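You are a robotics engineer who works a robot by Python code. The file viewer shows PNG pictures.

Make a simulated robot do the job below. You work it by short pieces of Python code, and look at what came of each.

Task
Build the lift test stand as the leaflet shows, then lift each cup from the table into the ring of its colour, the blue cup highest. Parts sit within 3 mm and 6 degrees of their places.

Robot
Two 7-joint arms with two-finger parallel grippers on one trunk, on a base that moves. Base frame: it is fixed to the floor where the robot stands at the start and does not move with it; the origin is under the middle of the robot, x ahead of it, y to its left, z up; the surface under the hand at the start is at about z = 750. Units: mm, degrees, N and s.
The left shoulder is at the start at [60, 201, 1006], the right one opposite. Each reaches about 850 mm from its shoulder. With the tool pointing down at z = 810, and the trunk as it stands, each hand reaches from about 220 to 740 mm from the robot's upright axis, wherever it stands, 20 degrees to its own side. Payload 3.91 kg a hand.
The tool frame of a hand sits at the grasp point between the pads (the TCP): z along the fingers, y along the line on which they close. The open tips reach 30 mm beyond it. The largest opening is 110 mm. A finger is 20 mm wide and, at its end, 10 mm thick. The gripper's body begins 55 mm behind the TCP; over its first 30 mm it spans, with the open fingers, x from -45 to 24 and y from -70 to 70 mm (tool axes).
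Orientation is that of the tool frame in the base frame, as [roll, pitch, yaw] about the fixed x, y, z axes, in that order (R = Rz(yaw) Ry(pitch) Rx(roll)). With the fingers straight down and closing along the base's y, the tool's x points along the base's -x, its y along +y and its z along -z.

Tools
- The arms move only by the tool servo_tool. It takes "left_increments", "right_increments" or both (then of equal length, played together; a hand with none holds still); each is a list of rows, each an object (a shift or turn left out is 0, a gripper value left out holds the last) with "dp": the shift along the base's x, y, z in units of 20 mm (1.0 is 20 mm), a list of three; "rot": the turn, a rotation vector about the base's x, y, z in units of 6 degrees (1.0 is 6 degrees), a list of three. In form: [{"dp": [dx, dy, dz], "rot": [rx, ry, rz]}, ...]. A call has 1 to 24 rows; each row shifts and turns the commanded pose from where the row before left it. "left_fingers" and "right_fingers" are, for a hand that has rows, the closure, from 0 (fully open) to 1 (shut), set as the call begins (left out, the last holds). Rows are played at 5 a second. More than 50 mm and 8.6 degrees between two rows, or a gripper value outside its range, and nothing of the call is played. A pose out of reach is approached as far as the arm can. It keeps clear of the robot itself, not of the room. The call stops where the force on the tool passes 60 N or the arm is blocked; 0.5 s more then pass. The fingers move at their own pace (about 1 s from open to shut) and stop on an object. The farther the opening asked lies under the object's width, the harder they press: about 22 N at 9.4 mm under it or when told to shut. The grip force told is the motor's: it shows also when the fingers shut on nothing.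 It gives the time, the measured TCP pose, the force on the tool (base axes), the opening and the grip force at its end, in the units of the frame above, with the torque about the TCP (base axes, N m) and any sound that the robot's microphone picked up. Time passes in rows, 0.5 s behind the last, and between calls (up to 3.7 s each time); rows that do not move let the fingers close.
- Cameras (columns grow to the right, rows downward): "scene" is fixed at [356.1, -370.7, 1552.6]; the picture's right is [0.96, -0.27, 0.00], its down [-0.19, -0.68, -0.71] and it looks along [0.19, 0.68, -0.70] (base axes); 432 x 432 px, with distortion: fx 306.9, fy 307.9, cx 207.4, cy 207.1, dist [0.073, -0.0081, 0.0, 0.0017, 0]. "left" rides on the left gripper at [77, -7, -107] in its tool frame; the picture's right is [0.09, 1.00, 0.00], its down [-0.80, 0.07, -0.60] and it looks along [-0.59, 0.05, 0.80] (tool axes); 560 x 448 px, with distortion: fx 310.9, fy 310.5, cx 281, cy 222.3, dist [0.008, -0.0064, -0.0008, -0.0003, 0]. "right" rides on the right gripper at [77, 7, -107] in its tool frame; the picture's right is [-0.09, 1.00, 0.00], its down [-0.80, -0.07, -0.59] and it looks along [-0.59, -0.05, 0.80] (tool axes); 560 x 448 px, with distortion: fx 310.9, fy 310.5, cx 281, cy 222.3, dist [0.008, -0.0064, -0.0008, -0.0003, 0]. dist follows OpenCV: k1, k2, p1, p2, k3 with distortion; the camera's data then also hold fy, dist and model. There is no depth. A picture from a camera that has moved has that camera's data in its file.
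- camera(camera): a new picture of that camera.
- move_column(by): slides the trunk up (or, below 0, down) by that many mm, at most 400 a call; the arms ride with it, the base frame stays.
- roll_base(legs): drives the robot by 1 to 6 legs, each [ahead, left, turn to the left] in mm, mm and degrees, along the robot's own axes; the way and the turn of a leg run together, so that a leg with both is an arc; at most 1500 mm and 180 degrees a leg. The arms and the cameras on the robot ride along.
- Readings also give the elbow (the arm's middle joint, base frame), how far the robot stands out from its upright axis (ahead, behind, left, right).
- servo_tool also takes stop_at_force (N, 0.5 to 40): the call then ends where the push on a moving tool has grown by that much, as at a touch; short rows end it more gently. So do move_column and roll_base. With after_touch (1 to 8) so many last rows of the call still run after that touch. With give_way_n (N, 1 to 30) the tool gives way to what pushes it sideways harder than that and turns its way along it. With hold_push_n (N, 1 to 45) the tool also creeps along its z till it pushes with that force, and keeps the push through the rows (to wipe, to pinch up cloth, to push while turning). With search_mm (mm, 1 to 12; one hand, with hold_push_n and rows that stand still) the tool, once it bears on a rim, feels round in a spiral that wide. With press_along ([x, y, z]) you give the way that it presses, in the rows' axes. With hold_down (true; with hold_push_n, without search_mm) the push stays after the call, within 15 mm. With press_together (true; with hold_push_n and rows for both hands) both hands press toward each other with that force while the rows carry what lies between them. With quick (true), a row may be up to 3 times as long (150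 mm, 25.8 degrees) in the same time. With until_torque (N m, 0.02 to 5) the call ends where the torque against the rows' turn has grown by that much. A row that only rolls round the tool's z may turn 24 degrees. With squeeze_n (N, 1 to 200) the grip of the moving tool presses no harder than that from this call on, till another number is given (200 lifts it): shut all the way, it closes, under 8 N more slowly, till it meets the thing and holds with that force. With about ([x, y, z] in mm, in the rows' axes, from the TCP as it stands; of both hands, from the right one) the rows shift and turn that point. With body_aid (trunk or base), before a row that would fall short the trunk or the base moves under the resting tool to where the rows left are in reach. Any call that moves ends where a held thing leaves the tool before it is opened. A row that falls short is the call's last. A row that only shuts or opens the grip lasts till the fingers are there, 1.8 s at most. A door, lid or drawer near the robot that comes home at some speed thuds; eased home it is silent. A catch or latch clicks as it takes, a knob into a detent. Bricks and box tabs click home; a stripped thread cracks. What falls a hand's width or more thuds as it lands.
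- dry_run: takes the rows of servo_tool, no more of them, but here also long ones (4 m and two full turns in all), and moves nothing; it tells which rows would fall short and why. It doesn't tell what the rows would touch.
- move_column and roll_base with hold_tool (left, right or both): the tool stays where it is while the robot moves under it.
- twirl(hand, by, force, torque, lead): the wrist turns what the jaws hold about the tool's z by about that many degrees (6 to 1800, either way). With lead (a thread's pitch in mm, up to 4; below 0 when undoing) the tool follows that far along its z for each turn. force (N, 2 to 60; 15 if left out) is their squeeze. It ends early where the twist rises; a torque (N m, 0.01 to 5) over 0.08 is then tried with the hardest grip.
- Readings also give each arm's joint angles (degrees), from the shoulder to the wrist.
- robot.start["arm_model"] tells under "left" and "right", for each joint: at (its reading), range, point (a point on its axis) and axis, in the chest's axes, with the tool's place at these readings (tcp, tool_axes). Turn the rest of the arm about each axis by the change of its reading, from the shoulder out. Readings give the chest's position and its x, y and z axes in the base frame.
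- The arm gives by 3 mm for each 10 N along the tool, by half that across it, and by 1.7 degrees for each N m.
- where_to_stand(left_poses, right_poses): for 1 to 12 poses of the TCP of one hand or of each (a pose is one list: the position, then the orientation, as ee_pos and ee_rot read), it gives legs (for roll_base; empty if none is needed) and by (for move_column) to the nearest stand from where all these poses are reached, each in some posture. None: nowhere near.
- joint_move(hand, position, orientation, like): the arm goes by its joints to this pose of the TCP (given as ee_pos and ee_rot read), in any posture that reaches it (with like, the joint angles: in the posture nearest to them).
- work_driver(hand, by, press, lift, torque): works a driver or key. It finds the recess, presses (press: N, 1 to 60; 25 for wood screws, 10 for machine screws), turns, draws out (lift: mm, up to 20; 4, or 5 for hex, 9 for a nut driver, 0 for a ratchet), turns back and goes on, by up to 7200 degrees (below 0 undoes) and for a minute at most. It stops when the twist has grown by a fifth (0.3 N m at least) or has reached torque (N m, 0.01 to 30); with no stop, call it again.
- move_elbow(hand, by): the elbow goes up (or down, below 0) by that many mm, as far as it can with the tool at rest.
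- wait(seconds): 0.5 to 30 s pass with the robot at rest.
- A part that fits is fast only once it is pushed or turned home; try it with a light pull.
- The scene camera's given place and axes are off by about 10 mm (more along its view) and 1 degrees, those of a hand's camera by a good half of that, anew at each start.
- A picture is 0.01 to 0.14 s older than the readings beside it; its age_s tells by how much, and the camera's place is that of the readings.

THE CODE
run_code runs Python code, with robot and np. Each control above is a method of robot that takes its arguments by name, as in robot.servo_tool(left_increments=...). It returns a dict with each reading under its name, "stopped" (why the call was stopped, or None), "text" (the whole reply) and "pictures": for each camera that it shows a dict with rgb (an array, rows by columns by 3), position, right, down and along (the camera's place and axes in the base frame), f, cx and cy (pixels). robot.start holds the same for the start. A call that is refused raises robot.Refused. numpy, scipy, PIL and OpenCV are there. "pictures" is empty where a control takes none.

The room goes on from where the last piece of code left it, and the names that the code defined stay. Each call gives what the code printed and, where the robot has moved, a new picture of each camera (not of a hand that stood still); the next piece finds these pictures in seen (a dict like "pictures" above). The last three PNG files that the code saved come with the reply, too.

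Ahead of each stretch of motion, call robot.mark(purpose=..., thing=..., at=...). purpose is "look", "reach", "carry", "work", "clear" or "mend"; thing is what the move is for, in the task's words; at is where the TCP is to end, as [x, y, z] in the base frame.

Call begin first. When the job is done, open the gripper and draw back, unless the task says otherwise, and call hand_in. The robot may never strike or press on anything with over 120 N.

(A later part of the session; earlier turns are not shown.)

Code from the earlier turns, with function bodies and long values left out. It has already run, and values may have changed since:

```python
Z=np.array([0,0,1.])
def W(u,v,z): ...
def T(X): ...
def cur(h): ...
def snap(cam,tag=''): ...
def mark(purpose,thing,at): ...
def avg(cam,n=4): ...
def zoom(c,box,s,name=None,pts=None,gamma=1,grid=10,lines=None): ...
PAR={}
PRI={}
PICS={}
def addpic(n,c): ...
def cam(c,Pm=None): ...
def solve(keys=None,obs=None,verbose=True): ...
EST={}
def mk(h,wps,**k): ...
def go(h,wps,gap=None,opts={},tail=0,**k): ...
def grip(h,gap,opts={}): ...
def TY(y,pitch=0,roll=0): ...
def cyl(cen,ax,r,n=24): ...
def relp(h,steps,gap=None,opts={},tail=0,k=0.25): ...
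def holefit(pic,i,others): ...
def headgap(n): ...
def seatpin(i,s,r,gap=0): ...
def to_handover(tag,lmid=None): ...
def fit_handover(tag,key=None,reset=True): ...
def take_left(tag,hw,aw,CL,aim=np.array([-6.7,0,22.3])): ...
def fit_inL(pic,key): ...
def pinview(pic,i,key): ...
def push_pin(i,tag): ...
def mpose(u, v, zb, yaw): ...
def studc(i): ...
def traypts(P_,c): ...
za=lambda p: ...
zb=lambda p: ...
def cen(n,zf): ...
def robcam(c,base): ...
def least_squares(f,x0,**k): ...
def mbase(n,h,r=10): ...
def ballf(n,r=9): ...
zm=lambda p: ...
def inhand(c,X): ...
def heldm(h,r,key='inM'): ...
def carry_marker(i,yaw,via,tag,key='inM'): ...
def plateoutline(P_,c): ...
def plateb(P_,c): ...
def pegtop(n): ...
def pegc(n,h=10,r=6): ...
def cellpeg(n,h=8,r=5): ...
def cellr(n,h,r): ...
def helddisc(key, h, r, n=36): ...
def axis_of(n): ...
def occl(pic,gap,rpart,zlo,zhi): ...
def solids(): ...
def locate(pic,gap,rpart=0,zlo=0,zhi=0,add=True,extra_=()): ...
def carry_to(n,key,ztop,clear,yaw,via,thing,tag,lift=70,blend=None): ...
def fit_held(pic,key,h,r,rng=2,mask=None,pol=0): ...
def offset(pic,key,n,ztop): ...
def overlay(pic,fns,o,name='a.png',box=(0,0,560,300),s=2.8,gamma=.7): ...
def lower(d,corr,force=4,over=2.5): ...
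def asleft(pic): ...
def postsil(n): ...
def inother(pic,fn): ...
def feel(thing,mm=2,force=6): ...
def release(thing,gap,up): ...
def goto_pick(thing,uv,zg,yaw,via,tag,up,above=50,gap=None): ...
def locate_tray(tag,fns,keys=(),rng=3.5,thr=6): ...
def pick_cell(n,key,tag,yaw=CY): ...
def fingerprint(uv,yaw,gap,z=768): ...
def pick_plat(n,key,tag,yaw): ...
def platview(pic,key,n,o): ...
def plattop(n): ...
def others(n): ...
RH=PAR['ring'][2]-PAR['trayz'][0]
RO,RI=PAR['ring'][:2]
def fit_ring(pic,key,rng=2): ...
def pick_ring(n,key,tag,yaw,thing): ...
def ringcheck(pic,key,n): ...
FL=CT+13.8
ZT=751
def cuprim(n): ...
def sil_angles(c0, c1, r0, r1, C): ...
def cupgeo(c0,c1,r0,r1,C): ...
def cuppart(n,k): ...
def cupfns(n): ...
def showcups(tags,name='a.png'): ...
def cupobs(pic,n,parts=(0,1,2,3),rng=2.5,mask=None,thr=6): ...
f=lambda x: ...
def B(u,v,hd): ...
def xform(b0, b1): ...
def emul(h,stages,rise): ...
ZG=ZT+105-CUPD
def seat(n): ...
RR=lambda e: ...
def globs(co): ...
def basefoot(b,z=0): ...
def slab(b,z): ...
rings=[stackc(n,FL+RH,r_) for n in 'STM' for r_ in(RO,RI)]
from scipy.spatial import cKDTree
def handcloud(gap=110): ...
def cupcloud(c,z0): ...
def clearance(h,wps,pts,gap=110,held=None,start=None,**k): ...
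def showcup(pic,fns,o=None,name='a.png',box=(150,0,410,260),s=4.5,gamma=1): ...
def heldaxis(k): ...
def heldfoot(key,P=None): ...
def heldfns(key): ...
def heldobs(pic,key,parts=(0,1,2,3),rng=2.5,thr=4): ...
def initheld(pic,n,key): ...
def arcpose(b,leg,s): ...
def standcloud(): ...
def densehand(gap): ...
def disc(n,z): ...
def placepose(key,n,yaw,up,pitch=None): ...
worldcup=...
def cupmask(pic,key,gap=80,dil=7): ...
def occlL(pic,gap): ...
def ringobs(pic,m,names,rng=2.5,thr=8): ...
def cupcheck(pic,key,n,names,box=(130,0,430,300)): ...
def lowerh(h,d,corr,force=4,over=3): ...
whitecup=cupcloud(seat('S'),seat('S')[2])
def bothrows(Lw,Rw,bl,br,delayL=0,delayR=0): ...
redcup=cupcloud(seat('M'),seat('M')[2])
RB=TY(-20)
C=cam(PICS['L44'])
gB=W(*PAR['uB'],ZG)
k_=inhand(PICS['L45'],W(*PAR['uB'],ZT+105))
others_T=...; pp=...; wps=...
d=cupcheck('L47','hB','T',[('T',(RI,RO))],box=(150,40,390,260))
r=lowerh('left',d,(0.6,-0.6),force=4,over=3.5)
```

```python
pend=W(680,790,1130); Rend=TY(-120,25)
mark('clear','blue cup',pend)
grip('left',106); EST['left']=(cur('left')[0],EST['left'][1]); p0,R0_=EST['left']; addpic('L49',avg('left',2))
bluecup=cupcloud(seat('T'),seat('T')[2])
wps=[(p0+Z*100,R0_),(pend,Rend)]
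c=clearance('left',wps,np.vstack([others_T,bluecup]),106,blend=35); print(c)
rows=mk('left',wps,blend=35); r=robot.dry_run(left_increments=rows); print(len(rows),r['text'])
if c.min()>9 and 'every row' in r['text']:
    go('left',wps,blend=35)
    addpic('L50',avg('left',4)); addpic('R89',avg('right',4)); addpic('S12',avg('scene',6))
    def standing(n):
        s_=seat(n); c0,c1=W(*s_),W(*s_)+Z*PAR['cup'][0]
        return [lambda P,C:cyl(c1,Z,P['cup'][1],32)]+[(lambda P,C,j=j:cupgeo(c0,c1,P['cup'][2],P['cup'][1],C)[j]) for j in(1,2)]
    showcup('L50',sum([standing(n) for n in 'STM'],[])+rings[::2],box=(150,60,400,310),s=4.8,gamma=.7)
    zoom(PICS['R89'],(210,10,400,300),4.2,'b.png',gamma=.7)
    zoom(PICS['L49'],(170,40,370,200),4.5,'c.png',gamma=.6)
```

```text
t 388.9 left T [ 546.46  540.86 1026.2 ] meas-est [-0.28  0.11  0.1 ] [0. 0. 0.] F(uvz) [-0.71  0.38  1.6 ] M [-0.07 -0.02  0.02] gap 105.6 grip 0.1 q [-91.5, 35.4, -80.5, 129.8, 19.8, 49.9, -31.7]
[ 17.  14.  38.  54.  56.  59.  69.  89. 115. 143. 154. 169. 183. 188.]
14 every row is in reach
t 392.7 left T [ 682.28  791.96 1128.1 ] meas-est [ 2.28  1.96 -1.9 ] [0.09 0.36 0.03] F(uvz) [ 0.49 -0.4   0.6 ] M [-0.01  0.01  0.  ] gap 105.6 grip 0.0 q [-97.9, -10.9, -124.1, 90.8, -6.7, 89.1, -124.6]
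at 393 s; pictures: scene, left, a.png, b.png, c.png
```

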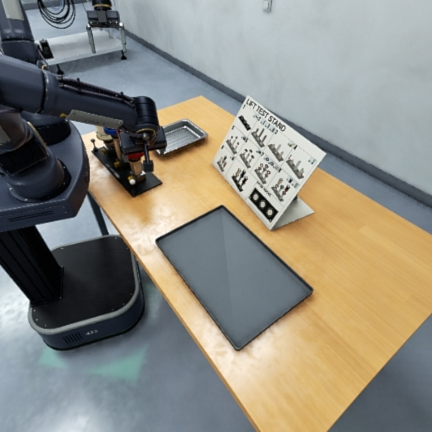

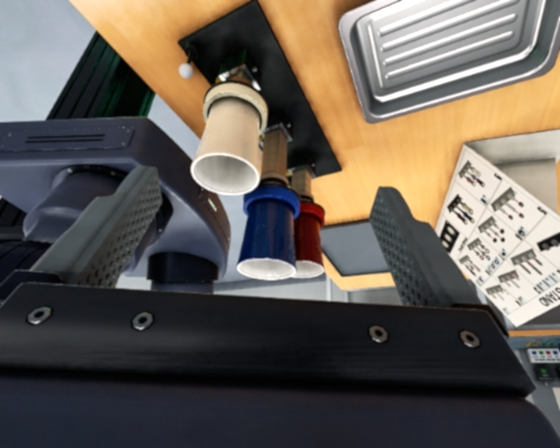

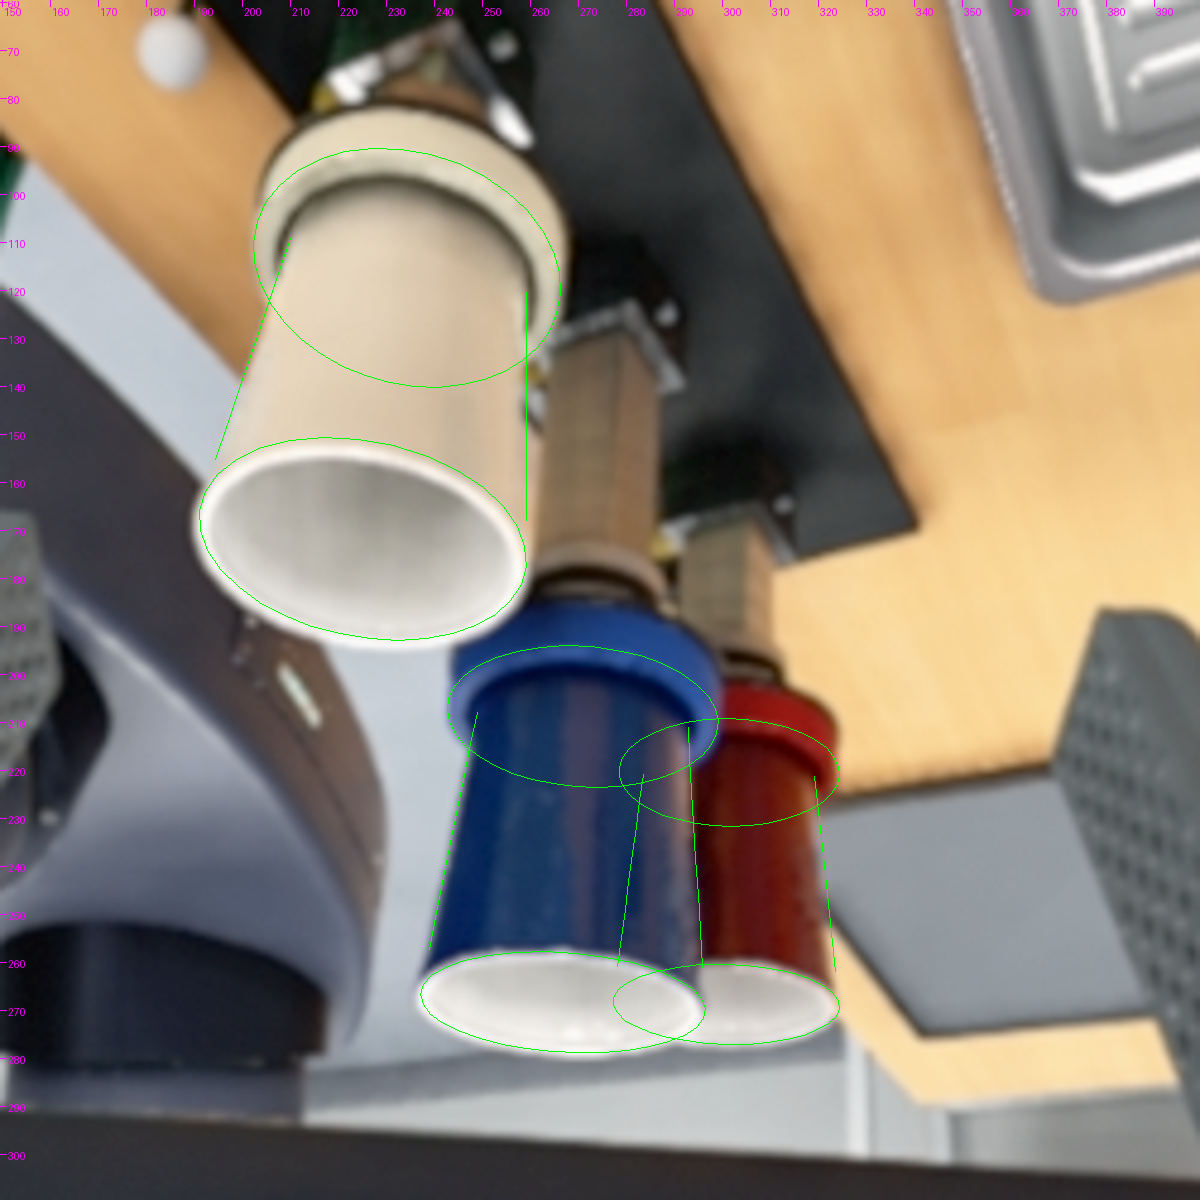

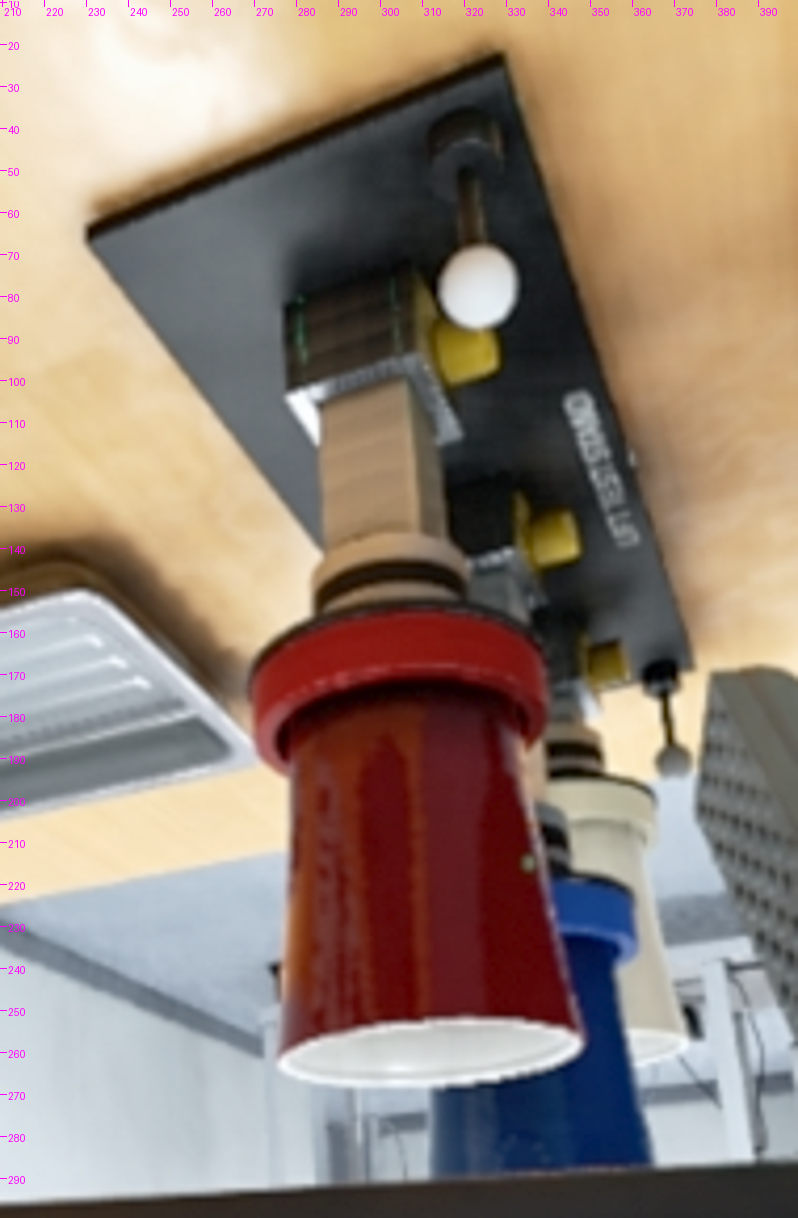

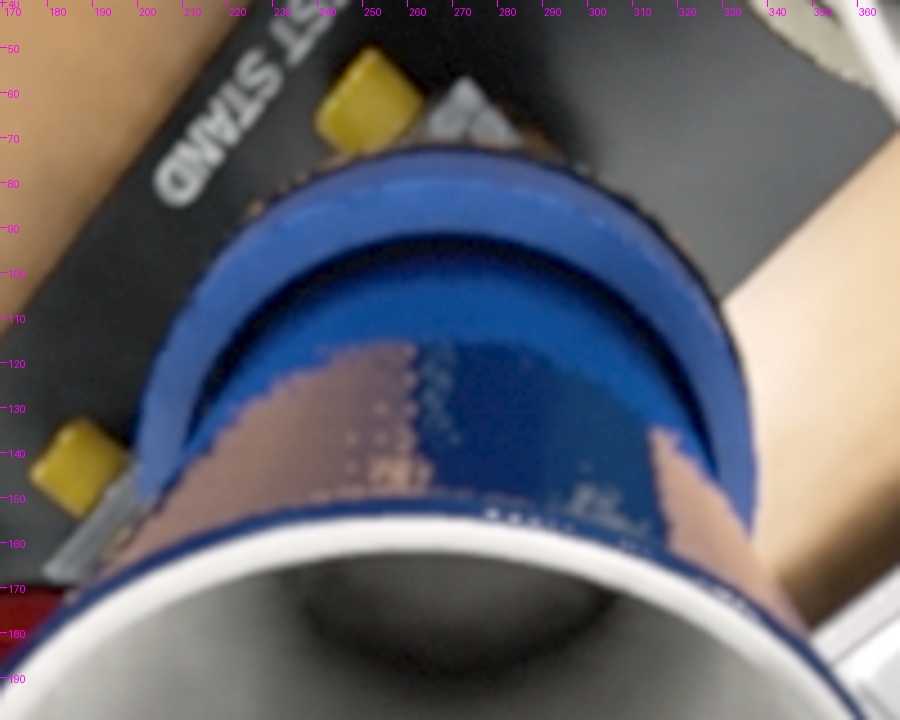

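Request:
hand_in()

```text
Handed in.
```

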